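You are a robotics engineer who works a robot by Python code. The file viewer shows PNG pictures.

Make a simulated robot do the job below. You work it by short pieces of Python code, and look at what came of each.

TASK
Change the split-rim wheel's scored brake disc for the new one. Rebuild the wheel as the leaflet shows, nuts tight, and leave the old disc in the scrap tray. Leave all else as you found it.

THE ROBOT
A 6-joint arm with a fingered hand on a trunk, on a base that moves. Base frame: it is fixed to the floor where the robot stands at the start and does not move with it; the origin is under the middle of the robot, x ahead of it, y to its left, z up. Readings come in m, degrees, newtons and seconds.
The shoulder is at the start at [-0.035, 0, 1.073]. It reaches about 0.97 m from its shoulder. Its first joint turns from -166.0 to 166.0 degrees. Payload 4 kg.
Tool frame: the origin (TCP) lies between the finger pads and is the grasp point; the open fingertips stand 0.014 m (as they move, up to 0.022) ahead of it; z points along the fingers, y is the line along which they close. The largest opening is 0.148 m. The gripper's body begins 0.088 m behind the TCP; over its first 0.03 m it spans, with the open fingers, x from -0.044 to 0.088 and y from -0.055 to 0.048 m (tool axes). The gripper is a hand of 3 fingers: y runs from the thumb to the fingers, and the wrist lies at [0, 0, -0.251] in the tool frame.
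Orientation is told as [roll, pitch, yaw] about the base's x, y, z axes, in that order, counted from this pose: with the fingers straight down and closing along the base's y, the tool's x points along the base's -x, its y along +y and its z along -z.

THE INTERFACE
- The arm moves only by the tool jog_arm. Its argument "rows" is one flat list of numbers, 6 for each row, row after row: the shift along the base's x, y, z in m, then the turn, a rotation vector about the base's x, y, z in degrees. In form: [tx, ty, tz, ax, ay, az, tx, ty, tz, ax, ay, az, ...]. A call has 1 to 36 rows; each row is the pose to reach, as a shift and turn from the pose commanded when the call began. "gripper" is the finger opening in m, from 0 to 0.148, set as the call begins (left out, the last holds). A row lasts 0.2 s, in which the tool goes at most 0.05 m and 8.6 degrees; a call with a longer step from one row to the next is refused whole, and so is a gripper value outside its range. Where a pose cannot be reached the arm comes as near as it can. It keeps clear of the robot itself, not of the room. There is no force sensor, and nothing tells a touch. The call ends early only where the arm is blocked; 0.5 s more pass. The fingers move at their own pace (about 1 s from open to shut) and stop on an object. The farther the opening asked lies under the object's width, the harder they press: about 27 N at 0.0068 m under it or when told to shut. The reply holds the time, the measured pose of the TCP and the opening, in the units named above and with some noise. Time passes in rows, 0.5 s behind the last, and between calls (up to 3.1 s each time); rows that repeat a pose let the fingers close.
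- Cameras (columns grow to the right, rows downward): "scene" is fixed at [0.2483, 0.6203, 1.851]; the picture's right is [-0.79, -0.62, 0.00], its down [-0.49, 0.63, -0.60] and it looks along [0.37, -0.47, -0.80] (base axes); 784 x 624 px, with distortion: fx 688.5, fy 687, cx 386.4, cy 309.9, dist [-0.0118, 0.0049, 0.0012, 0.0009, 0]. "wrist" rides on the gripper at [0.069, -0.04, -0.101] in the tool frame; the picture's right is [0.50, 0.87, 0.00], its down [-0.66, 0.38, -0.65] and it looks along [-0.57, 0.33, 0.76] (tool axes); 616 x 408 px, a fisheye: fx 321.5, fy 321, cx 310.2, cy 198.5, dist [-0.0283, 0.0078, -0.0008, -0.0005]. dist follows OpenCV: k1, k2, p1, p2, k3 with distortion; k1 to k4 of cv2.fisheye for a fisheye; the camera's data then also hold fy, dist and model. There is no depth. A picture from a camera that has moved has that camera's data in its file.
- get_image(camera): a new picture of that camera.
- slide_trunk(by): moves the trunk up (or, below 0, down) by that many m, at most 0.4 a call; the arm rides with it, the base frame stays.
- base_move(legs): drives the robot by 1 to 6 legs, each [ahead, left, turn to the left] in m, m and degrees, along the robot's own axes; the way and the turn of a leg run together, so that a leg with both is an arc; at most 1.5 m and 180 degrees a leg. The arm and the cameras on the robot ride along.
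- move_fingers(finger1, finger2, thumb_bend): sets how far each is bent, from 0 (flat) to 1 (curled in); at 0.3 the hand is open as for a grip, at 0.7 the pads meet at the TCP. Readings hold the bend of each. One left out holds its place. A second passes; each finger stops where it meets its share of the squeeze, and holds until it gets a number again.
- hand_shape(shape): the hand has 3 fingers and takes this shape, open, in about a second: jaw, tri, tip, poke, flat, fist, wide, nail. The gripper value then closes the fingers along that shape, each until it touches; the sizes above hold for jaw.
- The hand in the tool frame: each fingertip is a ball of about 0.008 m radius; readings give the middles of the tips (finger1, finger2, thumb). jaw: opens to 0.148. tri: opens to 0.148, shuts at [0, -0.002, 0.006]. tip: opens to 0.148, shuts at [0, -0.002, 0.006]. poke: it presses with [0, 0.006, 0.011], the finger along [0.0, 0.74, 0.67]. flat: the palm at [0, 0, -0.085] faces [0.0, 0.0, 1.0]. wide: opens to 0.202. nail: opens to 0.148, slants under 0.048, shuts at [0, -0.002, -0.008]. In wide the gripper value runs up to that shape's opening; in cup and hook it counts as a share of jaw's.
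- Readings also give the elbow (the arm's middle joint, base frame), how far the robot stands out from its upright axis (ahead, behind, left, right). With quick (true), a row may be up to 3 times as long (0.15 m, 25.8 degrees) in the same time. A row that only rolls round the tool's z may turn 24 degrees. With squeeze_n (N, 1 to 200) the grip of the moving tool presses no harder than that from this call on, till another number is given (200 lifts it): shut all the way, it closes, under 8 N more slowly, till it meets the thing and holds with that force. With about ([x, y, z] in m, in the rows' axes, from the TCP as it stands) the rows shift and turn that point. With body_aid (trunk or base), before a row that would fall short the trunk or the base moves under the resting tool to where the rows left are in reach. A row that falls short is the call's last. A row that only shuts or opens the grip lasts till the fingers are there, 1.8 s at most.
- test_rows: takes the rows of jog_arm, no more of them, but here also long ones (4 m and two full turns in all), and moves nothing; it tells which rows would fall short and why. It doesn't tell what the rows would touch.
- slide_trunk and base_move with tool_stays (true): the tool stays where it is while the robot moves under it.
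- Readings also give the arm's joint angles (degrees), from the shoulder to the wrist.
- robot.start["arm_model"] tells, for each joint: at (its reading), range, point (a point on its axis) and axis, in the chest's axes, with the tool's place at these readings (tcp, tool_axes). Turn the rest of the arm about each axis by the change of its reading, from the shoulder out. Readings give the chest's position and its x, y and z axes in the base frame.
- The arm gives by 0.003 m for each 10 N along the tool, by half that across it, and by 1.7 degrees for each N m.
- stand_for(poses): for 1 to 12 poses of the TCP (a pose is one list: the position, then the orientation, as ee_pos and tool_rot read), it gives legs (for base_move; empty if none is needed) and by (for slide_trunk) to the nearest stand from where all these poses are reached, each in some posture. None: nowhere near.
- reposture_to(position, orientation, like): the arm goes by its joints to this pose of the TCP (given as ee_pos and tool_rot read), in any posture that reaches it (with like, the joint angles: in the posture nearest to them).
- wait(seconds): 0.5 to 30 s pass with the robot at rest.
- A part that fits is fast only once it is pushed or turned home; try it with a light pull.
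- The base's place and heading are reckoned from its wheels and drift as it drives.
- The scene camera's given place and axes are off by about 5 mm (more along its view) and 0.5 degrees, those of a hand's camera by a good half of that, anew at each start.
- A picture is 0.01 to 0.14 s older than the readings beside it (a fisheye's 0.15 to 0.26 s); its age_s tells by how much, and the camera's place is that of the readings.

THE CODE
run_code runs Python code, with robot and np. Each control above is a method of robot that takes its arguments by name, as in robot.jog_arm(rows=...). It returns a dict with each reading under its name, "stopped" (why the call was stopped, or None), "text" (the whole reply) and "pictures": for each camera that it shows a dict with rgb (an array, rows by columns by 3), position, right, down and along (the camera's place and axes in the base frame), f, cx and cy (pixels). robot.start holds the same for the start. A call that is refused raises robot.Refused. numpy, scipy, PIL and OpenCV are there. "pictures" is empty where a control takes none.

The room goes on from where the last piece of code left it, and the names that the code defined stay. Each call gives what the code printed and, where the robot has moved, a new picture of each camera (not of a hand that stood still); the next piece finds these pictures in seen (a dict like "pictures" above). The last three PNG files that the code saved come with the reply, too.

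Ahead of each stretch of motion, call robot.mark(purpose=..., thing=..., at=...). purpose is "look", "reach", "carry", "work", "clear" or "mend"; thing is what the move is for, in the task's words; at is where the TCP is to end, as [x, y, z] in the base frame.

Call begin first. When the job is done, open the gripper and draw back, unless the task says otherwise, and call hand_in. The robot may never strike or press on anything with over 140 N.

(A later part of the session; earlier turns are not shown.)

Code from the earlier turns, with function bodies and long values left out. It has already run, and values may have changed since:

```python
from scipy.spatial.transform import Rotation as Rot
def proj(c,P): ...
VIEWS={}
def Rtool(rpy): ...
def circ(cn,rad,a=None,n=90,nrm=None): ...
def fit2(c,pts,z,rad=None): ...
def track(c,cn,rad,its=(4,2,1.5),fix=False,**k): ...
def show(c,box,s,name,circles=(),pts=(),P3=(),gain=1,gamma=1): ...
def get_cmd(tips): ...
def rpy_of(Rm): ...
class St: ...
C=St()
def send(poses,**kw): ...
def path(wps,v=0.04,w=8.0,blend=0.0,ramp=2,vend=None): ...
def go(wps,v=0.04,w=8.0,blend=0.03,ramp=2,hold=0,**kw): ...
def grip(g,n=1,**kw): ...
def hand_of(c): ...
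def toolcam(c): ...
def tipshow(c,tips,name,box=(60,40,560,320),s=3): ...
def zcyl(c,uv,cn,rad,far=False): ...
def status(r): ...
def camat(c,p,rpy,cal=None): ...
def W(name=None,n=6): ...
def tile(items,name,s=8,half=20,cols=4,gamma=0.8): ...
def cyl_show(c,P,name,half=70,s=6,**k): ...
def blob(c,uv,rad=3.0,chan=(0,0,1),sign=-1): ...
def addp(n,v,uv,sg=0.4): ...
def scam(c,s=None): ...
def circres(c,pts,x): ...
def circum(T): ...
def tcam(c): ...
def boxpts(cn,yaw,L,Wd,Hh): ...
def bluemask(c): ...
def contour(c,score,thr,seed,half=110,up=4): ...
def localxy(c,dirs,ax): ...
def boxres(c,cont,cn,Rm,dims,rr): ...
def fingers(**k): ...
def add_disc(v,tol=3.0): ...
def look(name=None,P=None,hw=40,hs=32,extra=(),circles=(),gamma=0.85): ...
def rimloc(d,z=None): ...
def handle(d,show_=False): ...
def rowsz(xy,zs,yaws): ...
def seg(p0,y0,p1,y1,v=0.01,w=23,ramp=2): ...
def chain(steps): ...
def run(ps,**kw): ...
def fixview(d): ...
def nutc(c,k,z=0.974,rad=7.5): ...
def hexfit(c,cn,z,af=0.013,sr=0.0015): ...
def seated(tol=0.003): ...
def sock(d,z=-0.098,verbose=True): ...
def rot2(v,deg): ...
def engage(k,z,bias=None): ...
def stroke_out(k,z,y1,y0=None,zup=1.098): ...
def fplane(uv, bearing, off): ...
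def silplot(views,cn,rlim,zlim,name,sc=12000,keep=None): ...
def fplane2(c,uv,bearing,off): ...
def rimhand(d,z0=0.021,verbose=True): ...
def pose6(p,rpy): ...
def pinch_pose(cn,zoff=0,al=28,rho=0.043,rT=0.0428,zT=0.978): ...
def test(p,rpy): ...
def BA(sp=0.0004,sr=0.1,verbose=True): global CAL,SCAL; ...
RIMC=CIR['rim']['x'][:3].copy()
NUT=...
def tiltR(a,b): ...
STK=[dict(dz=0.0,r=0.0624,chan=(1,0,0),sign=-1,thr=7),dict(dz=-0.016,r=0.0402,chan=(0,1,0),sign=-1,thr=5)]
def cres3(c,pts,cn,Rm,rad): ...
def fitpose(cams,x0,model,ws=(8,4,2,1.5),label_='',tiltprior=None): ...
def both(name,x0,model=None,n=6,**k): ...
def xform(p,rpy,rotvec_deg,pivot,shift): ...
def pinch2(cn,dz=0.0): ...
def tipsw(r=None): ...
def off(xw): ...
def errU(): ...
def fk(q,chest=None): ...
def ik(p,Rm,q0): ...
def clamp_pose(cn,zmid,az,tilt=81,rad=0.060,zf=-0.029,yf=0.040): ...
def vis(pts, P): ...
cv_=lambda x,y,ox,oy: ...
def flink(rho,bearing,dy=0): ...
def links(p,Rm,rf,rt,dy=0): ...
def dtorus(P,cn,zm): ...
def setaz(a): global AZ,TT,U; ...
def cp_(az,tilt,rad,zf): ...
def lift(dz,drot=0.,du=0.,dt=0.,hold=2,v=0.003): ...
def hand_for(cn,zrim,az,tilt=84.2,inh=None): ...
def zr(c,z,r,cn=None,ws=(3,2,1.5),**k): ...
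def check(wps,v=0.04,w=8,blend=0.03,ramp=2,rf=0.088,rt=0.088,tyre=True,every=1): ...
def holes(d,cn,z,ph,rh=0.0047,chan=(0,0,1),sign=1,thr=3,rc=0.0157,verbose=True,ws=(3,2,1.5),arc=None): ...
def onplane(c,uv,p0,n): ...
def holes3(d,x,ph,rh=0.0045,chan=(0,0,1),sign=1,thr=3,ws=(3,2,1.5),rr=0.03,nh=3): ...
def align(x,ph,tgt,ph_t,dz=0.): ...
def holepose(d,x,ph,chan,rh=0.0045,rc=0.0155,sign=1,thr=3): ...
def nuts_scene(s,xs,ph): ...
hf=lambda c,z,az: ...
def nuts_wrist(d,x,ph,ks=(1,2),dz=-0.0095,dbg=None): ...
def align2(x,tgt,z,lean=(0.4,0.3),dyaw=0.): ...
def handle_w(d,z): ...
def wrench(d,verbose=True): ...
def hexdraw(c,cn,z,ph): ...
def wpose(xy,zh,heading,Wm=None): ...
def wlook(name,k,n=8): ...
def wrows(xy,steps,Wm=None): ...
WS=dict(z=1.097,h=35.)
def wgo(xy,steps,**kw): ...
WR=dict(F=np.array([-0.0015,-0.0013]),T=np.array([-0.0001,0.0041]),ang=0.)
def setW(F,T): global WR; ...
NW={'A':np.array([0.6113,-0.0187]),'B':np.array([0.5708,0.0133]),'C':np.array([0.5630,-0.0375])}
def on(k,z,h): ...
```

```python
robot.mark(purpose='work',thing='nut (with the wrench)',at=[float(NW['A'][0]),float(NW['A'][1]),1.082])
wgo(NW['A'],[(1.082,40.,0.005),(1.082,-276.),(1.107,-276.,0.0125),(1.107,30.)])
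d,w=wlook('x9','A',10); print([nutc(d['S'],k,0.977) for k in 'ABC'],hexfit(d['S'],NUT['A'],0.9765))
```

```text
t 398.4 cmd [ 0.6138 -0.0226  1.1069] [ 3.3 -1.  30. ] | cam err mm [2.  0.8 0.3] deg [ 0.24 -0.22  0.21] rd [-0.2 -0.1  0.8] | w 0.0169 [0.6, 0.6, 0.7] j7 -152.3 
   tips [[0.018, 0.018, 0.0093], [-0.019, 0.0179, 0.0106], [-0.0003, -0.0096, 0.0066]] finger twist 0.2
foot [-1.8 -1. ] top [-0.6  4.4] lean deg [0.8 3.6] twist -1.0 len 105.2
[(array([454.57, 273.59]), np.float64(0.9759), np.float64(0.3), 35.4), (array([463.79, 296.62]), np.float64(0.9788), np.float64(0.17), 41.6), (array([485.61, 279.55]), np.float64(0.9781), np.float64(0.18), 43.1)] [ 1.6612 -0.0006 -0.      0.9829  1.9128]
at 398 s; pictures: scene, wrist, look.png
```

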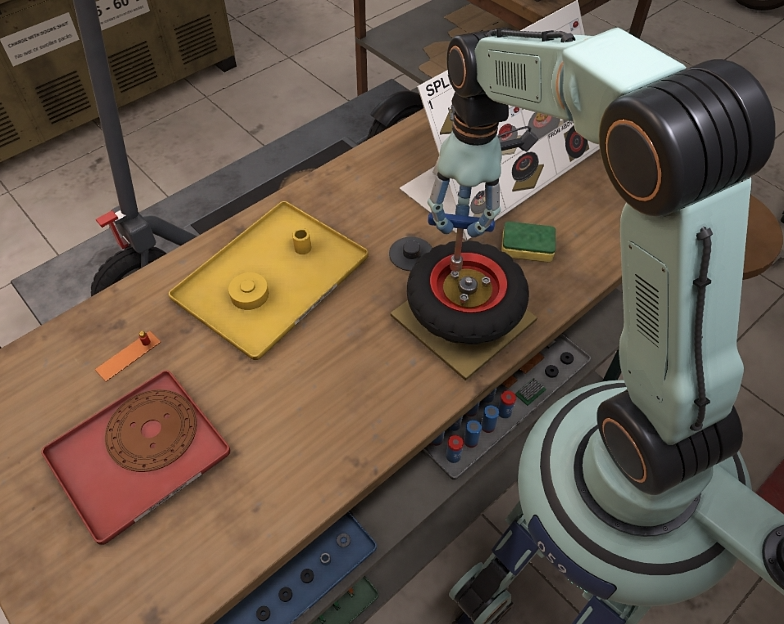

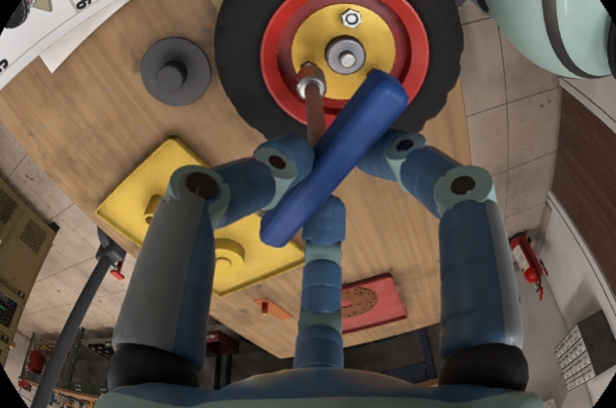

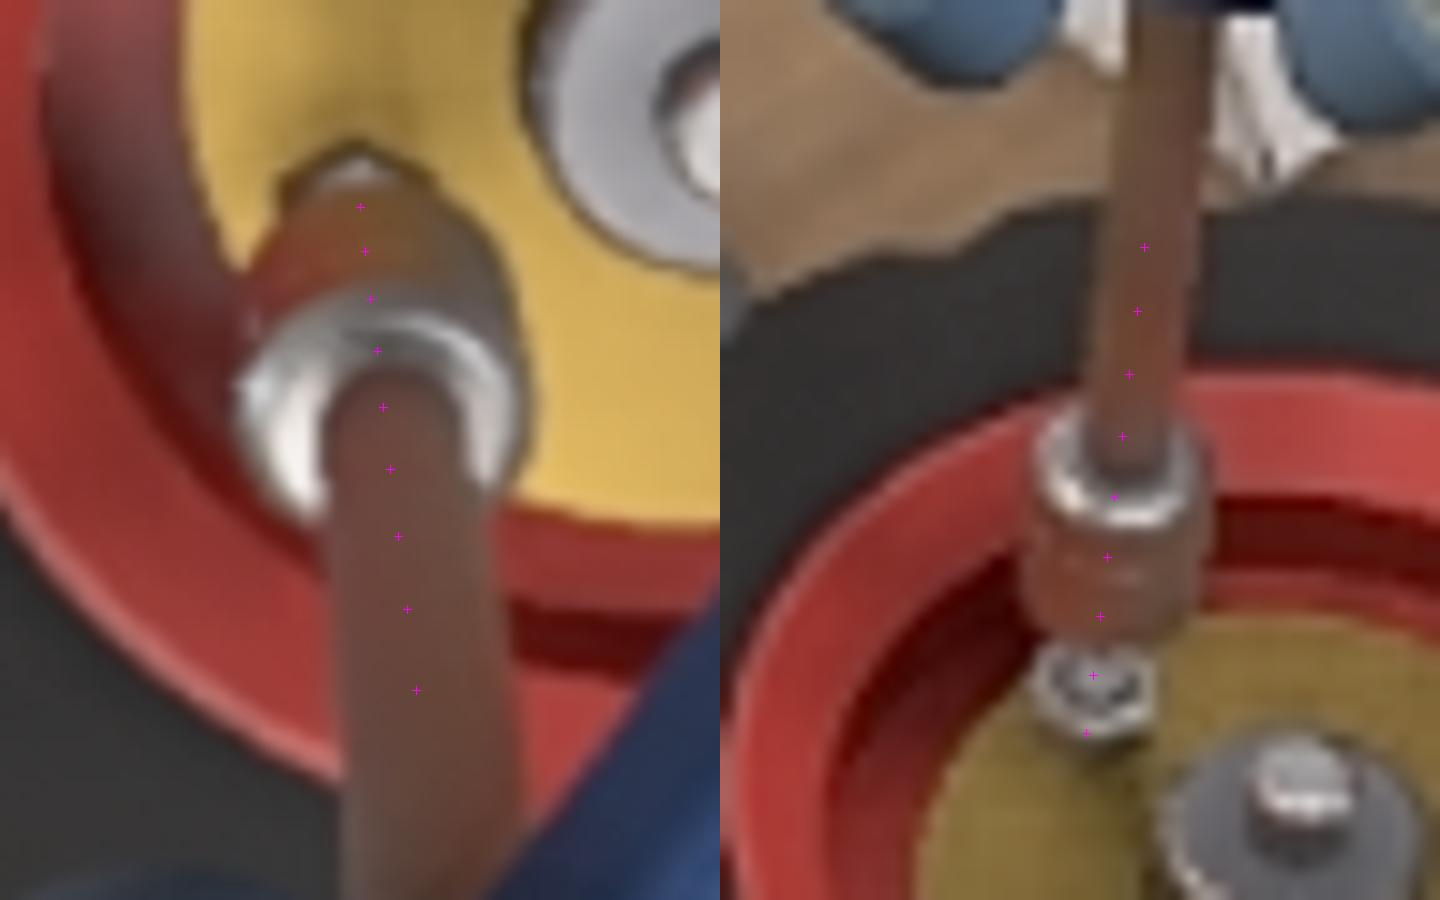

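```python
SV={}
for k,v in VIEWS.items():
    if 'S' in v and isinstance(v['S'],dict): SV[k]=v['S']
    elif v.get('model')!='fisheye' and 'rgb' in v: SV[k]=v
for k in ('Sw5','Sw6','a1','a3','a5','a7','a8','a9','a10','a11','b3','b6','c6','h1','h2','f1','f2','r0','x2','x9'):
    if k not in SV: continue
    s=scam(SV[k])
    try:
        o=[]
        for n_ in 'ABC':
            try: q=nutc(s,n_,0.976); o.append((float(q[1]),q[3]))
            except Exception as e: o.append(None)
        print(k,VIEWS[k].get('cmd',[None,[0,0,0]])[1][2],o,end=' '); fitpose([s],np.r_[RIMC[:2],0.984],STK,ws=(3,2,1.5),tiltprior=0.05)
    except Exception as e: print(k,'-',e)
```

```text
Sw5 0 [(0.9738, 40.4), (0.9732, 45.5), (0.9783, 99.5)]  centre [ 0.5829 -0.0156  0.9818] lean deg (x,y) [ 0. -0.] (out,side) [-0. -0.] res 0.07 175
Sw6 0 [(0.9736, 39.0), (0.973, 44.2), (0.9727, 39.4)]  centre [ 0.5834 -0.0163  0.9806] lean deg (x,y) [-0. -0.] (out,side) [-0. -0.] res 0.07 238
a1 -276.0 [(0.9822, 46.9), (0.973, 44.2), (0.9727, 38.8)]  centre [ 0.5833 -0.0162  0.9808] lean deg (x,y) [-0. -0.] (out,side) [-0.  0.] res 0.07 228
a5 34.0 [(0.9815, 25.4), (0.9732, 45.6), (0.9726, 38.8)]  centre [ 0.583  -0.0157  0.9815] lean deg (x,y) [-0. -0.] (out,side) [-0.  0.] res 0.08 231
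a7 38.0 [(0.9716, 4.8), (0.9731, 44.7), (0.9727, 38.9)]  centre [ 0.5829 -0.0158  0.9814] lean deg (x,y) [-0. -0.] (out,side) [-0.  0.] res 0.08 231
a8 38.0 [(0.9726, 7.8), (0.973, 44.2), (0.9727, 38.4)]  centre [ 0.5828 -0.0158  0.9813] lean deg (x,y) [-0. -0.] (out,side) [-0.  0.] res 0.08 231
a9 38.0 [(0.9771, 35.1), (0.9732, 44.4), (0.9727, 39.4)]  centre [ 0.5828 -0.0159  0.9812] lean deg (x,y) [-0. -0.] (out,side) [-0.  0.] res 0.08 237
a10 38.0 [(0.9777, 32.9), (0.9731, 44.7), (0.9727, 38.5)]  centre [ 0.5828 -0.0158  0.9812] lean deg (x,y) [-0. -0.] (out,side) [-0.  0.] res 0.09 236
a11 38.0 [(0.978, 37.3), (0.9732, 44.8), (0.9726, 37.6)]  centre [ 0.5829 -0.016   0.981 ] lean deg (x,y) [-0. -0.] (out,side) [-0.  0.] res 0.09 236
b3 -256.0 [(0.9789, 71.0), (0.987, 18.1), (0.9728, 37.5)]  centre [ 0.5833 -0.0168  0.9802] lean deg (x,y) [-0. -0.] (out,side) [-0.  0.] res 0.1 202
b6 47.0 [(0.9785, 41.6), (0.9774, 40.1), (0.9726, 38.3)]  centre [ 0.5835 -0.0173  0.9796] lean deg (x,y) [ 0. -0.] (out,side) [-0. -0.] res 0.18 226
c6 43.0 [(0.9785, 40.0), (0.9781, 45.6), (0.9773, 37.8)]  centre [ 0.5834 -0.0156  0.9815] lean deg (x,y) [ 0. -0.] (out,side) [-0. -0.] res 0.11 235
h1 3.0 [(0.9784, 41.3), (0.9781, 45.5), (0.9796, 87.2)]  centre [ 0.5821 -0.0136  0.9848] lean deg (x,y) [0. 0.] (out,side) [ 0. -0.] res 0.11 181
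h2 3.0 [(0.9784, 41.5), (0.9781, 45.5), (0.9785, 101.0)]  centre [ 0.5831 -0.0151  0.9823] lean deg (x,y) [ 0. -0.] (out,side) [-0. -0.] res 0.11 180
f1 21.9 [(0.9813, 46.1), (0.9781, 45.6), (0.981, 60.5)]  centre [ 0.583  -0.0149  0.9827] lean deg (x,y) [0. 0.] (out,side) [ 0. -0.] res 0.13 208
f2 21.9 [(0.9786, 40.5), (0.9781, 45.0), (0.9776, 40.4)]  centre [ 0.5834 -0.0157  0.9815] lean deg (x,y) [ 0. -0.] (out,side) [-0. -0.] res 0.1 241
r0 -38.099999999999994 [(0.9807, 50.6), (0.9787, 39.8), (0.9777, 43.2)]  centre [ 0.5831 -0.015   0.9827] lean deg (x,y) [ 0. -0.] (out,side) [-0. -0.] res 0.09 194
x2 25.0 [(0.9785, 37.5), (0.9788, 42.6), (0.9781, 43.6)]  centre [ 0.5833 -0.0158  0.9811] lean deg (x,y) [ 0. -0.] (out,side) [-0. -0.] res 0.09 236
x9 30.0 [(0.9759, 35.4), (0.9788, 41.6), (0.9781, 43.1)]  centre [ 0.5834 -0.0157  0.9812] lean deg (x,y) [ 0. -0.] (out,side) [-0. -0.] res 0.1 237
at 398 s; pictures: none, as the robot has not moved
```

```python
def fit_free(n=5):
    d=W(n=n); w=wrench(d); 
    assert np.linalg.norm(w['F']-WR['F'])<0.0025 and np.linalg.norm(w['T']-WR['T'])<0.0025
    setW(w['F'],w['T']); return w
def on(k,h,zc=1.0905):
    """zc: hand height at which the socket would stand on the nut"""
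    wgo(NW[k],[(min(WS['z']-0.002,zc+0.004),h,0.007,8),(zc-0.0045,h,0.0045)])
    dz=0.5*(C.hp[2]+C.r['ee_pos'][2])-C.p[2]; print('   high by %.1f mm'%(dz*1e3)); assert dz<0.002,'on top of the nut'
fit_free(); on('A',31.,1.0895)
wgo(NW['A'],[(1.082,31.,0.005),(1.082,-275.),(1.095,-275.,0.007),(1.095,31.)])
fit_free(); on('A',31.,1.0885)
wgo(NW['A'],[(1.0815,31.,0.005),(1.0815,-175.)])
d,w=wlook('x10','A',6)
```

```text
foot [-1.8 -1. ] top [-0.6  4.4] lean deg [0.8 3.6] twist -1.0 len 105.2
t 399.5 cmd [ 0.6143 -0.0223  1.0849] [ 3.6 -0.8 31. ] | cam err mm [-0.   1.5  4.4] deg [ 0.06 -0.02  0.  ] rd [-1.4  0.2  3.5] | w 0.0169 [0.6, 0.6, 0.7] j7 -153.0 
   tips [[0.018, 0.018, 0.0093], [-0.0181, 0.0176, 0.0094], [-0.0003, -0.0096, 0.0066]] finger twist 0.6
   high by 3.9 mm
Traceback (most recent call last):
  File "code164", line 9, in <module>
    fit_free(); on('A',31.,1.0895)
                ~~^^^^^^^^^^^^^^^^
  File "code164", line 8, in on
    dz=0.5*(C.hp[2]+C.r['ee_pos'][2])-C.p[2]; print('   high by %.1f mm'%(dz*1e3)); assert dz<0.002,'on top of the nut'
                                                                                           ^^^^^^^^
AssertionError: on top of the nut
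at 400 s; pictures: scene, wrist
```

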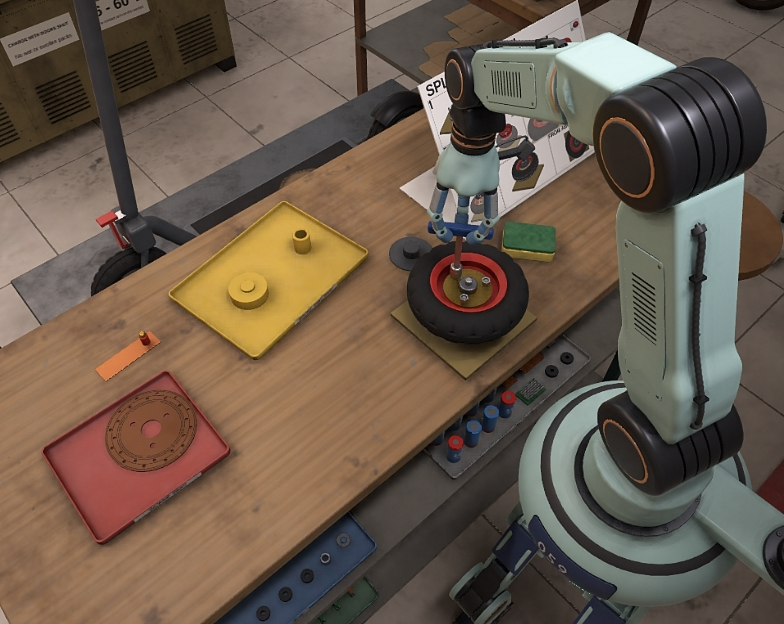

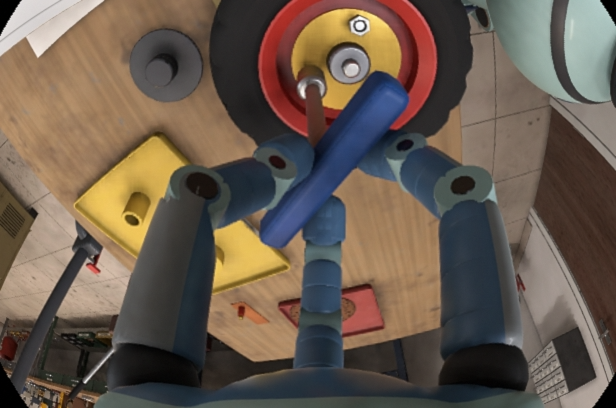

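```python
d,w=wlook('x10','A',10)
print(hexfit(VIEWS['x9']['S'],NUT['A'],0.976),hexfit(VIEWS['x9']['S'],NUT['A'],0.977))
dd=VIEWS['x9']; u=proj(dd,np.r_[NUT['A'],0.976])[0]
show(dd,(u[0]-20,u[1]-20,u[0]+20,u[1]+15),25,'a.png',gamma=0.8,P3=[hexdraw(dd,NW['A'],0.9765,1.)])
```

```text
foot [-1.7 -0.7] top [-0.1  4.5] lean deg [1.1 3.5] twist -1.0 len 105.0
[ 0.8597 -0.0006 -0.0003  1.3091  1.5909] [ 1.4599 -0.0009  0.0003  0.5301  1.8127]
at 400 s; pictures: look.png, a.png
```

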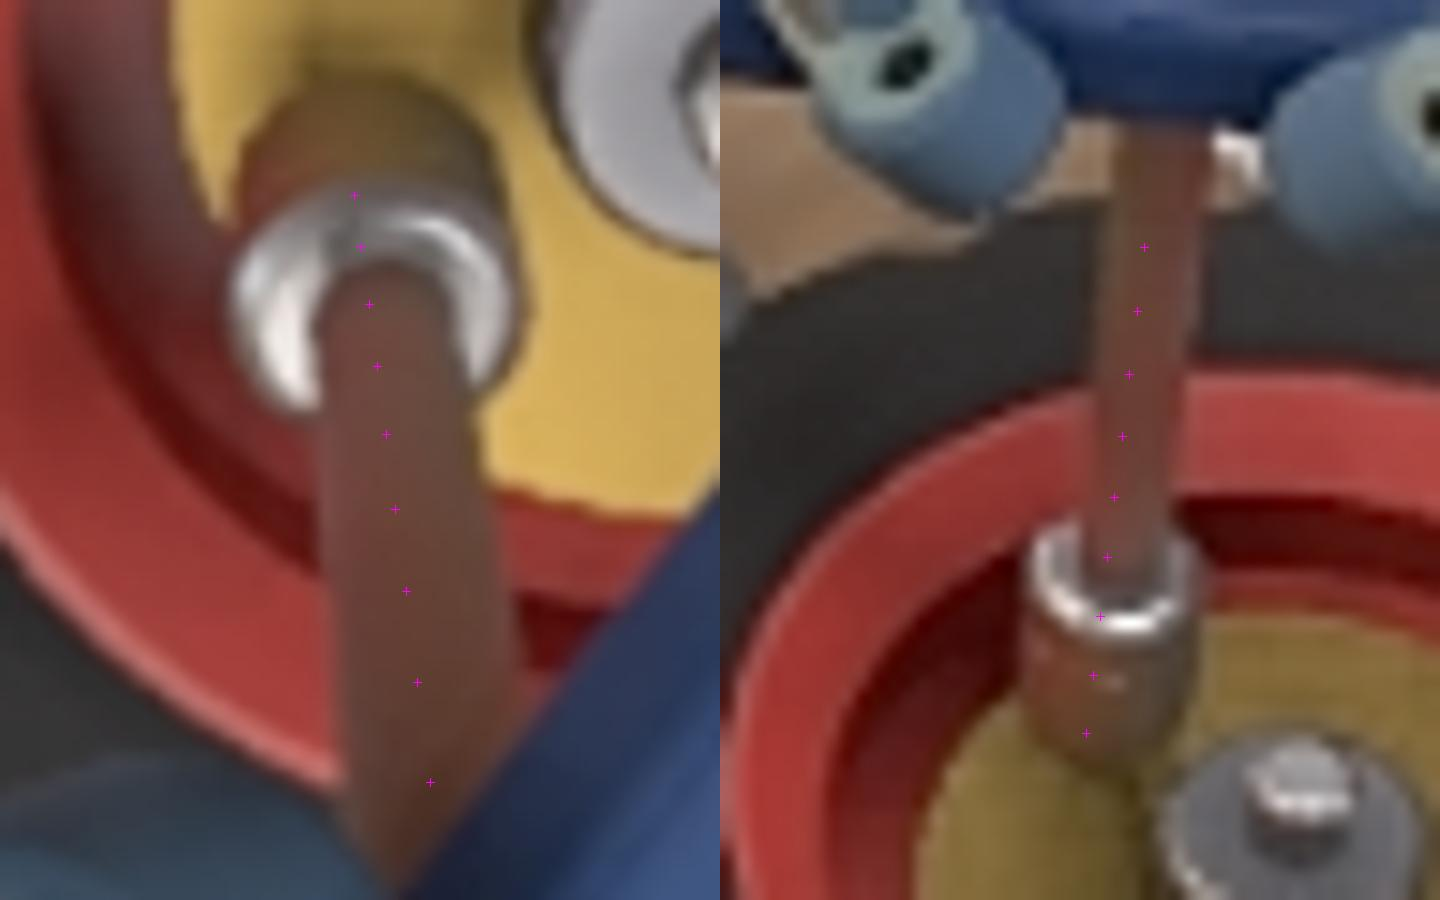

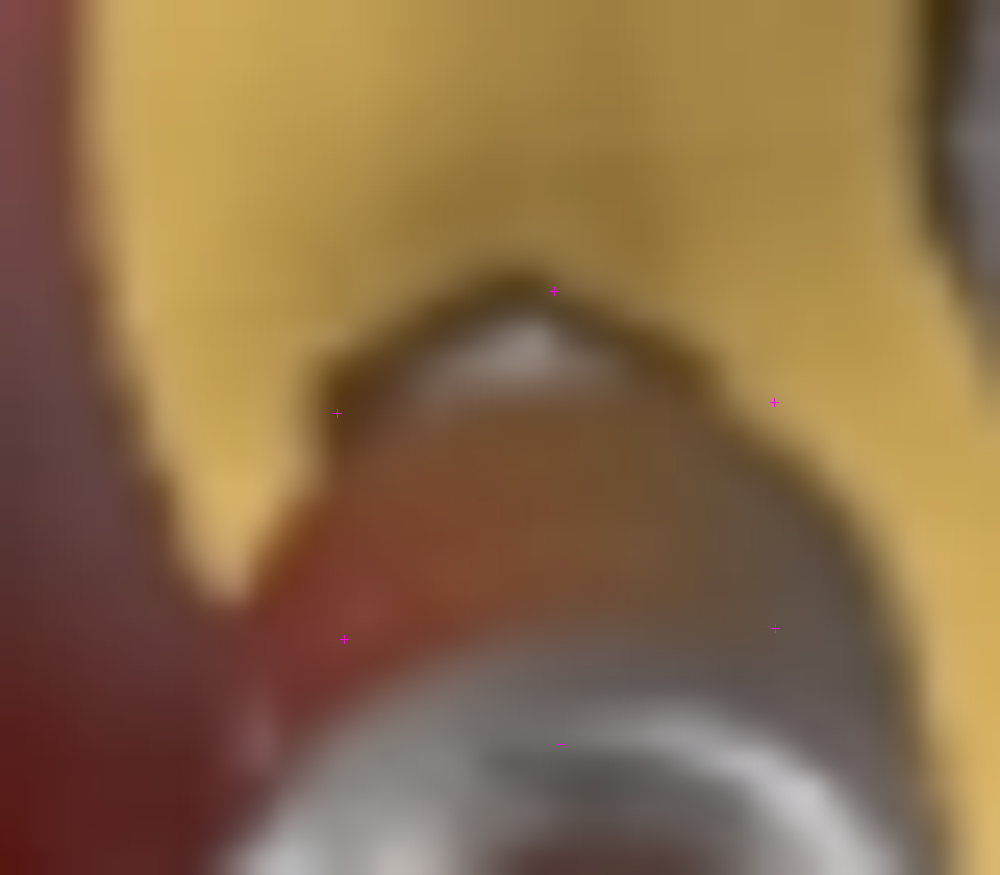

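```python
def mouth(d,w):
    p,rpy=d['cmd']; Rm=Rot.from_euler('xyz',rpy,degrees=True).as_matrix(); return (p+Rm@np.r_[w['F']-w['ax']*0.022,-0.115])[:2]
for k in ('x3','x4','x5','x6','x7','x8','x9','x10'): print(k,mouth(VIEWS[k],wrench(VIEWS[k],False)).round(4))
robot.mark(purpose='mend',thing='nut (with the wrench)',at=[0.612,-0.0181,1.083])
NW['A']=np.array([0.6121,-0.0181]); setW([-0.00175,-0.0008],[-0.0003,0.0045]); WS.update(z=1.085,h=31.)
wgo(NW['A'],[(1.091,31.),(1.091,31.),(1.085,31.,0.003)])
print(0.5*(C.hp[2]+C.r['ee_pos'][2])-C.p[2])
d,w=wlook('x11','A',6); print(mouth(d,w))
```

```text
x3 [ 0.6121 -0.0184]
x4 [ 0.6112 -0.0179]
x5 [ 0.6113 -0.0189]
x6 [ 0.6131 -0.0188]
x7 [ 0.6103 -0.0173]
x8 [ 0.6118 -0.0182]
x9 [ 0.6116 -0.0189]
x10 [ 0.6111 -0.0182]
t 400.6 cmd [ 0.6148 -0.0223  1.0849] [ 3.6 -1.  31. ] | cam err mm [1.1 1.8 0.8] deg [ 0.13 -0.24  0.1 ] rd [-0.2  0.1 -0.4] | w 0.017 [0.6, 0.6, 0.7] j7 -153.6 
   tips [[0.018, 0.018, 0.0093], [-0.0197, 0.0167, 0.0093], [-0.0003, -0.0096, 0.0066]] finger twist 2.0
0.00016434139530896452
foot [-1.9 -1.6] top [-0.2  4.4] lean deg [1.1 4. ] twist -1.0 len 104.7
[ 0.6124 -0.019 ]
at 401 s; pictures: scene, wrist, look.png
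```

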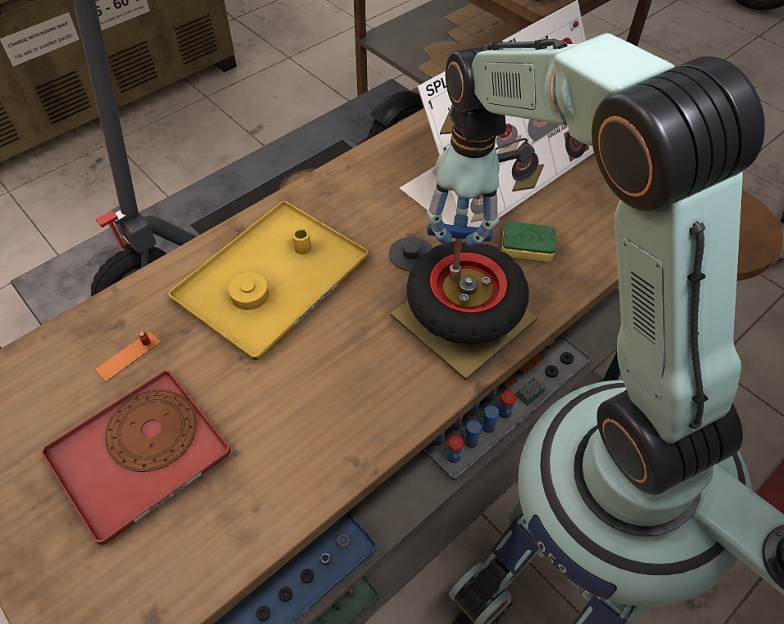

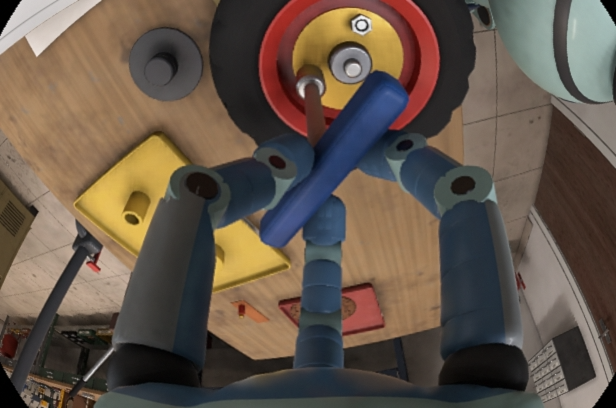

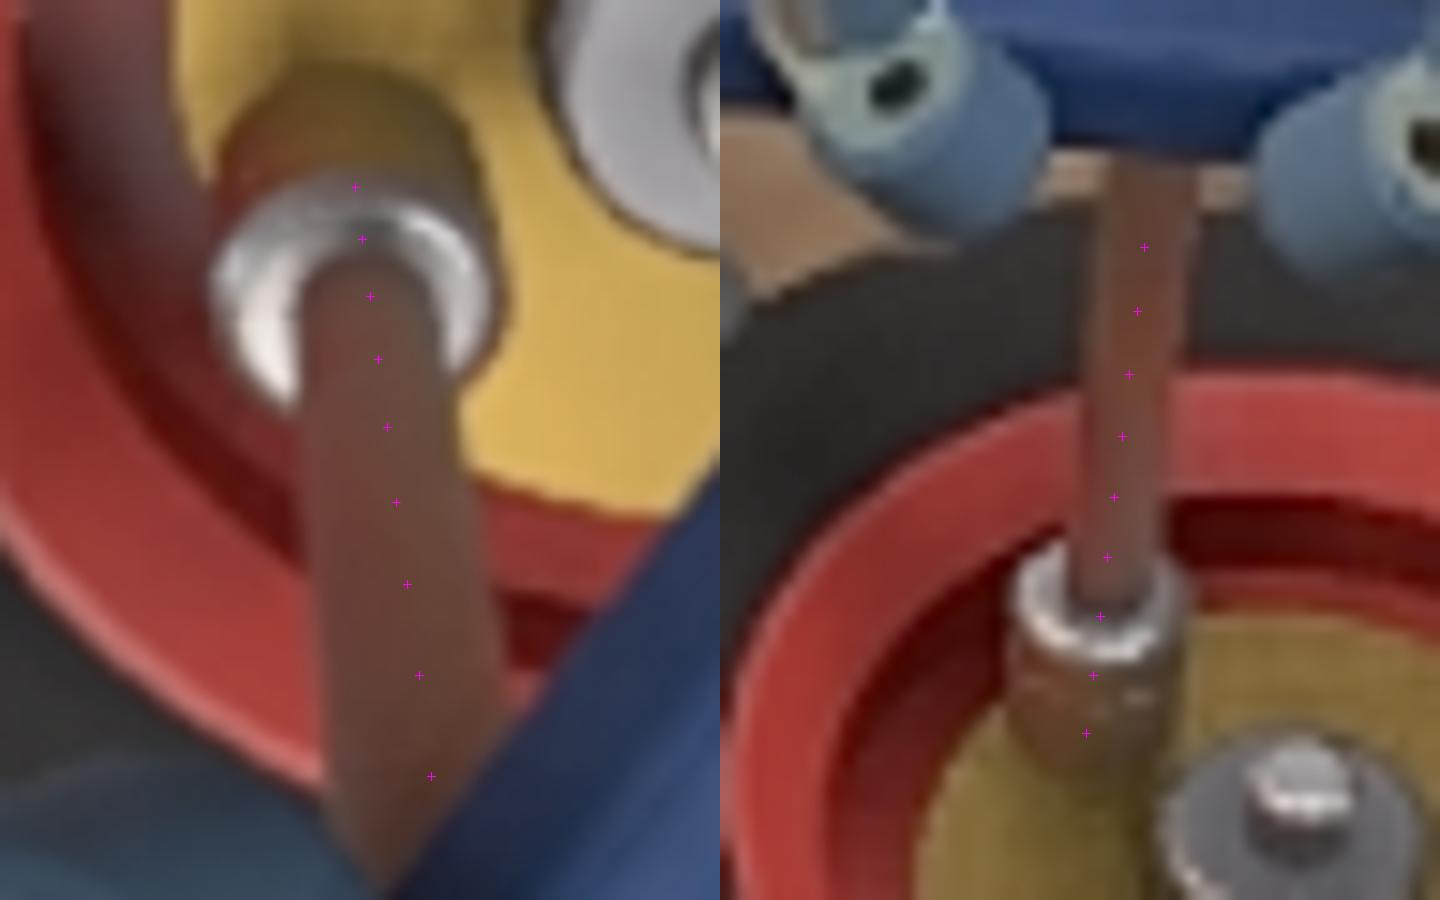

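```python
NW['A']=np.array([0.6120,-0.0184]); NW['B']=np.array([0.5714,0.0136]); NW['C']=np.array([0.5637,-0.0377])
robot.mark(purpose='work',thing='nut (with the wrench)',at=[0.612,-0.0184,1.082])
wgo(NW['A'],[(1.082,31.,0.005),(1.082,-275.),(1.095,-275.,0.007),(1.095,31.)])
fit_free(); on('A',31.,1.0885)
wgo(NW['A'],[(1.0815,31.,0.005),(1.0815,-175.)])
d,w=wlook('x12','A',6); print(mouth(d,w))
```

```text
t 407.8 cmd [ 0.6147 -0.0226  1.0949] [ 3.6 -1.  31. ] | cam err mm [1.9 0.3 0.1] deg [0.15 0.13 0.3 ] rd [-0.1 -0.   0.2] | w 0.0167 [0.61, 0.6, 0.7] j7 -153.4 
   tips [[0.0173, 0.0172, 0.0086], [-0.0179, 0.0171, 0.0089], [-0.0003, -0.0096, 0.0066]] finger twist 0.2
foot [-1.7 -1.2] top [-0.4  4.2] lean deg [0.9 3.6] twist -0.9 len 104.6
t 408.8 cmd [ 0.6146 -0.0223  1.084 ] [ 3.6 -0.9 31. ] | cam err mm [ 2.5  0.5 -0.1] deg [0.02 0.15 0.18] rd [ 0.2 -0.6 -1.1] | w 0.0167 [0.61, 0.6, 0.7] j7 -153.4 
   tips [[0.0173, 0.0172, 0.0086], [-0.0179, 0.0171, 0.0089], [-0.0003, -0.0096, 0.0066]] finger twist 0.2
   high by -0.6 mm
t 411.4 cmd [ 0.6114 -0.0137  1.0815] [   3.6   -0.9 -175. ] | cam err mm [-0.5 -0.5  0.6] deg [ 0.22 -0.15  0.27] rd [ 0.1 -0.1  0.3] | w 0.0165 [0.61, 0.6, 0.7] j7 60.7 
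   tips [[0.0173, 0.0172, 0.0086], [-0.0179, 0.0171, 0.0089], [-0.0003, -0.0096, 0.0066]] finger twist 0.2
foot [-1.4  0. ] top [1.1 4.1] lean deg [1.7 2.7] twist 0.2 len 107.8
[ 0.6121 -0.0199]
at 411 s; pictures: scene, wrist, look.png
```

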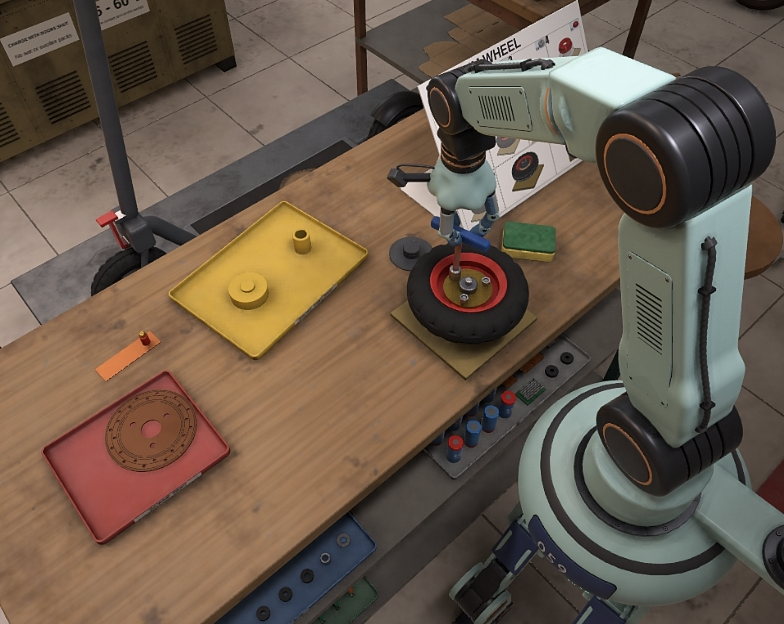

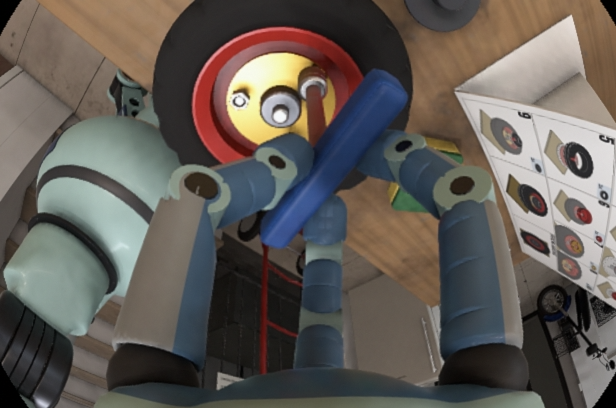

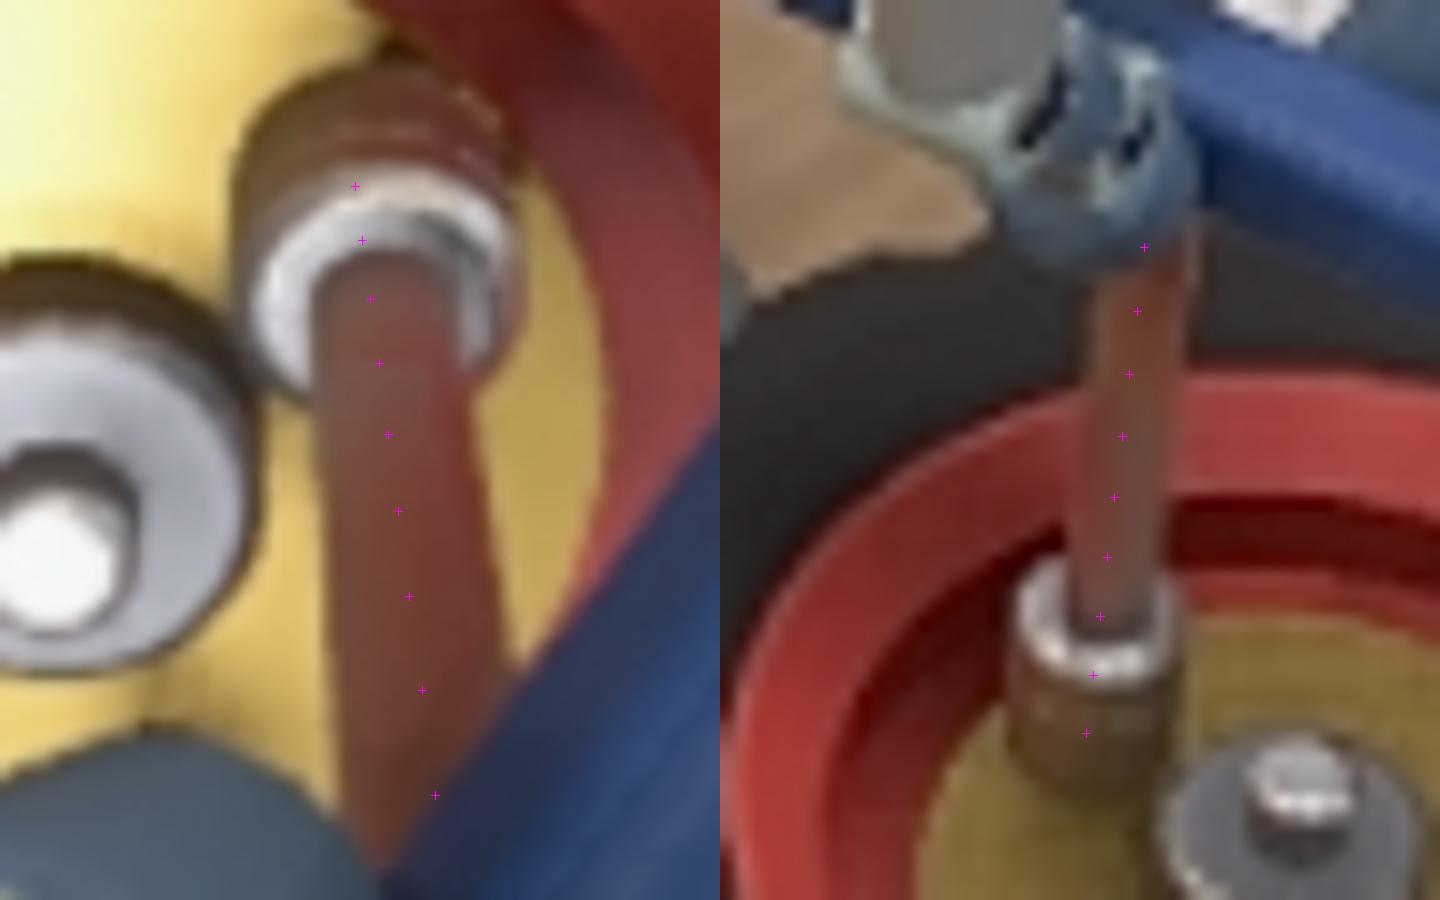

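```python
def creep(k,hend,step=33.,lim=3.5):
    while WS['h']>hend+0.1:
        tw=wgo(NW[k],[(WS['z'],max(hend,WS['h']-step),0.007,17.,0)])
        w=wrench(W(n=3))
        if abs(tw)>lim or abs(w['ang'])>lim: print('resistance at',WS['h']); return True
    return False
hit=creep('A',-275.,33.4)
```

```text
t 412.2 cmd [ 0.614  -0.0141  1.0815] [   3.6   -0.9 -208.4] | cam err mm [-1.2 -0.1 -0.2] deg [ 0.16 -0.05  0.11] rd [ 0.2 -0.2  0.3] | w 0.0165 [0.61, 0.6, 0.7] j7 94.3 
   tips [[0.0173, 0.0172, 0.0086], [-0.0179, 0.0171, 0.0089], [-0.0003, -0.0096, 0.0066]] finger twist 0.2
foot [-1.8 -0.3] top [0.  4.2] lean deg [1.3 3.1] twist 0.0 len 105.6
t 413.1 cmd [ 0.6161 -0.016   1.0815] [   3.6   -0.9 -241.8] | cam err mm [0.3 1.2 0.3] deg [0.29 0.03 0.11] rd [-0.8  0.1  0. ] | w 0.0165 [0.61, 0.6, 0.7] j7 126.0 
   tips [[0.0173, 0.0172, 0.0086], [-0.0179, 0.0171, 0.0089], [-0.0003, -0.0096, 0.0066]] finger twist 0.2
foot [-1.6 -0.7] top [0.2 4.3] lean deg [1.2 3.3] twist -0.5 len 105.8
t 413.9 cmd [ 0.6167 -0.0186  1.0815] [   3.6   -0.9 -275. ] | cam err mm [-0.1  0.8 -0. ] deg [0.09 0.01 0.11] rd [-0.2 -0.3  0.4] | w 0.0165 [0.61, 0.6, 0.7] j7 156.8 
   tips [[0.0173, 0.0172, 0.0086], [-0.0179, 0.0171, 0.0089], [-0.0003, -0.0096, 0.0066]] finger twist 0.2
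foot [-1.9 -0.5] top [0.5 4.3] lean deg [1.6 3.2] twist -0.4 len 104.6
at 414 s; pictures: scene, wrist
```

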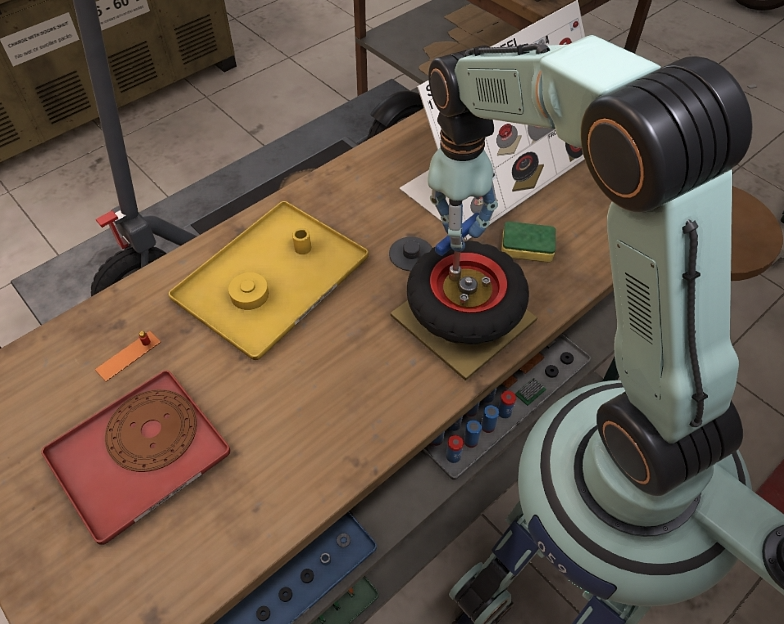

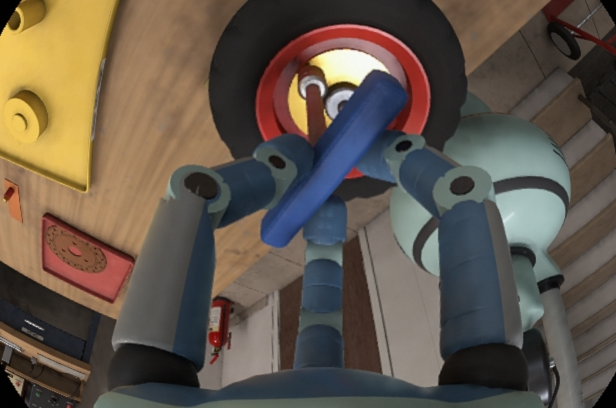

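```python
wgo(NW['A'],[(1.105,-275.,0.012),(1.105,31.)])
d,w=wlook('x13','A',12); print([nutc(d['S'],k,0.975) for k in 'ABC'],hexfit(d['S'],NUT['A'],0.9745)); print(mouth(d,w))
its=[(SV['Sw6'],proj(scam(SV['Sw6']),np.r_[NUT['A'],0.974])[0]),(d['S'],proj(d['S'],np.r_[NUT['A'],0.974])[0])]
tile(its,'a.png',s=30,half=10,cols=2)
```

```text
t 417.8 cmd [ 0.6146 -0.0223  1.105 ] [ 3.6 -0.9 31. ] | cam err mm [ 1.2  1.7 -0.2] deg [0.21 0.12 0.31] rd [-0.1 -0.6 -0.1] | w 0.0165 [0.61, 0.6, 0.7] j7 -153.0 
   tips [[0.0173, 0.0172, 0.0086], [-0.0179, 0.0171, 0.0089], [-0.0003, -0.0096, 0.0066]] finger twist 0.2
foot [-1.8 -1.1] top [-0.7  4.1] lean deg [0.7 3.5] twist -0.5 len 104.8
[(array([454.08, 274.69]), np.float64(0.9729), np.float64(0.05), 28.4), (array([463.79, 296.63]), np.float64(0.9787), np.float64(0.17), 41.3), (array([485.6 , 279.54]), np.float64(0.9781), np.float64(0.18), 43.4)] [ 1.0979 -0.0003  0.0003  2.537   3.0721]
[ 0.612  -0.0183]
at 418 s; pictures: scene, wrist, look.png, a.png
```

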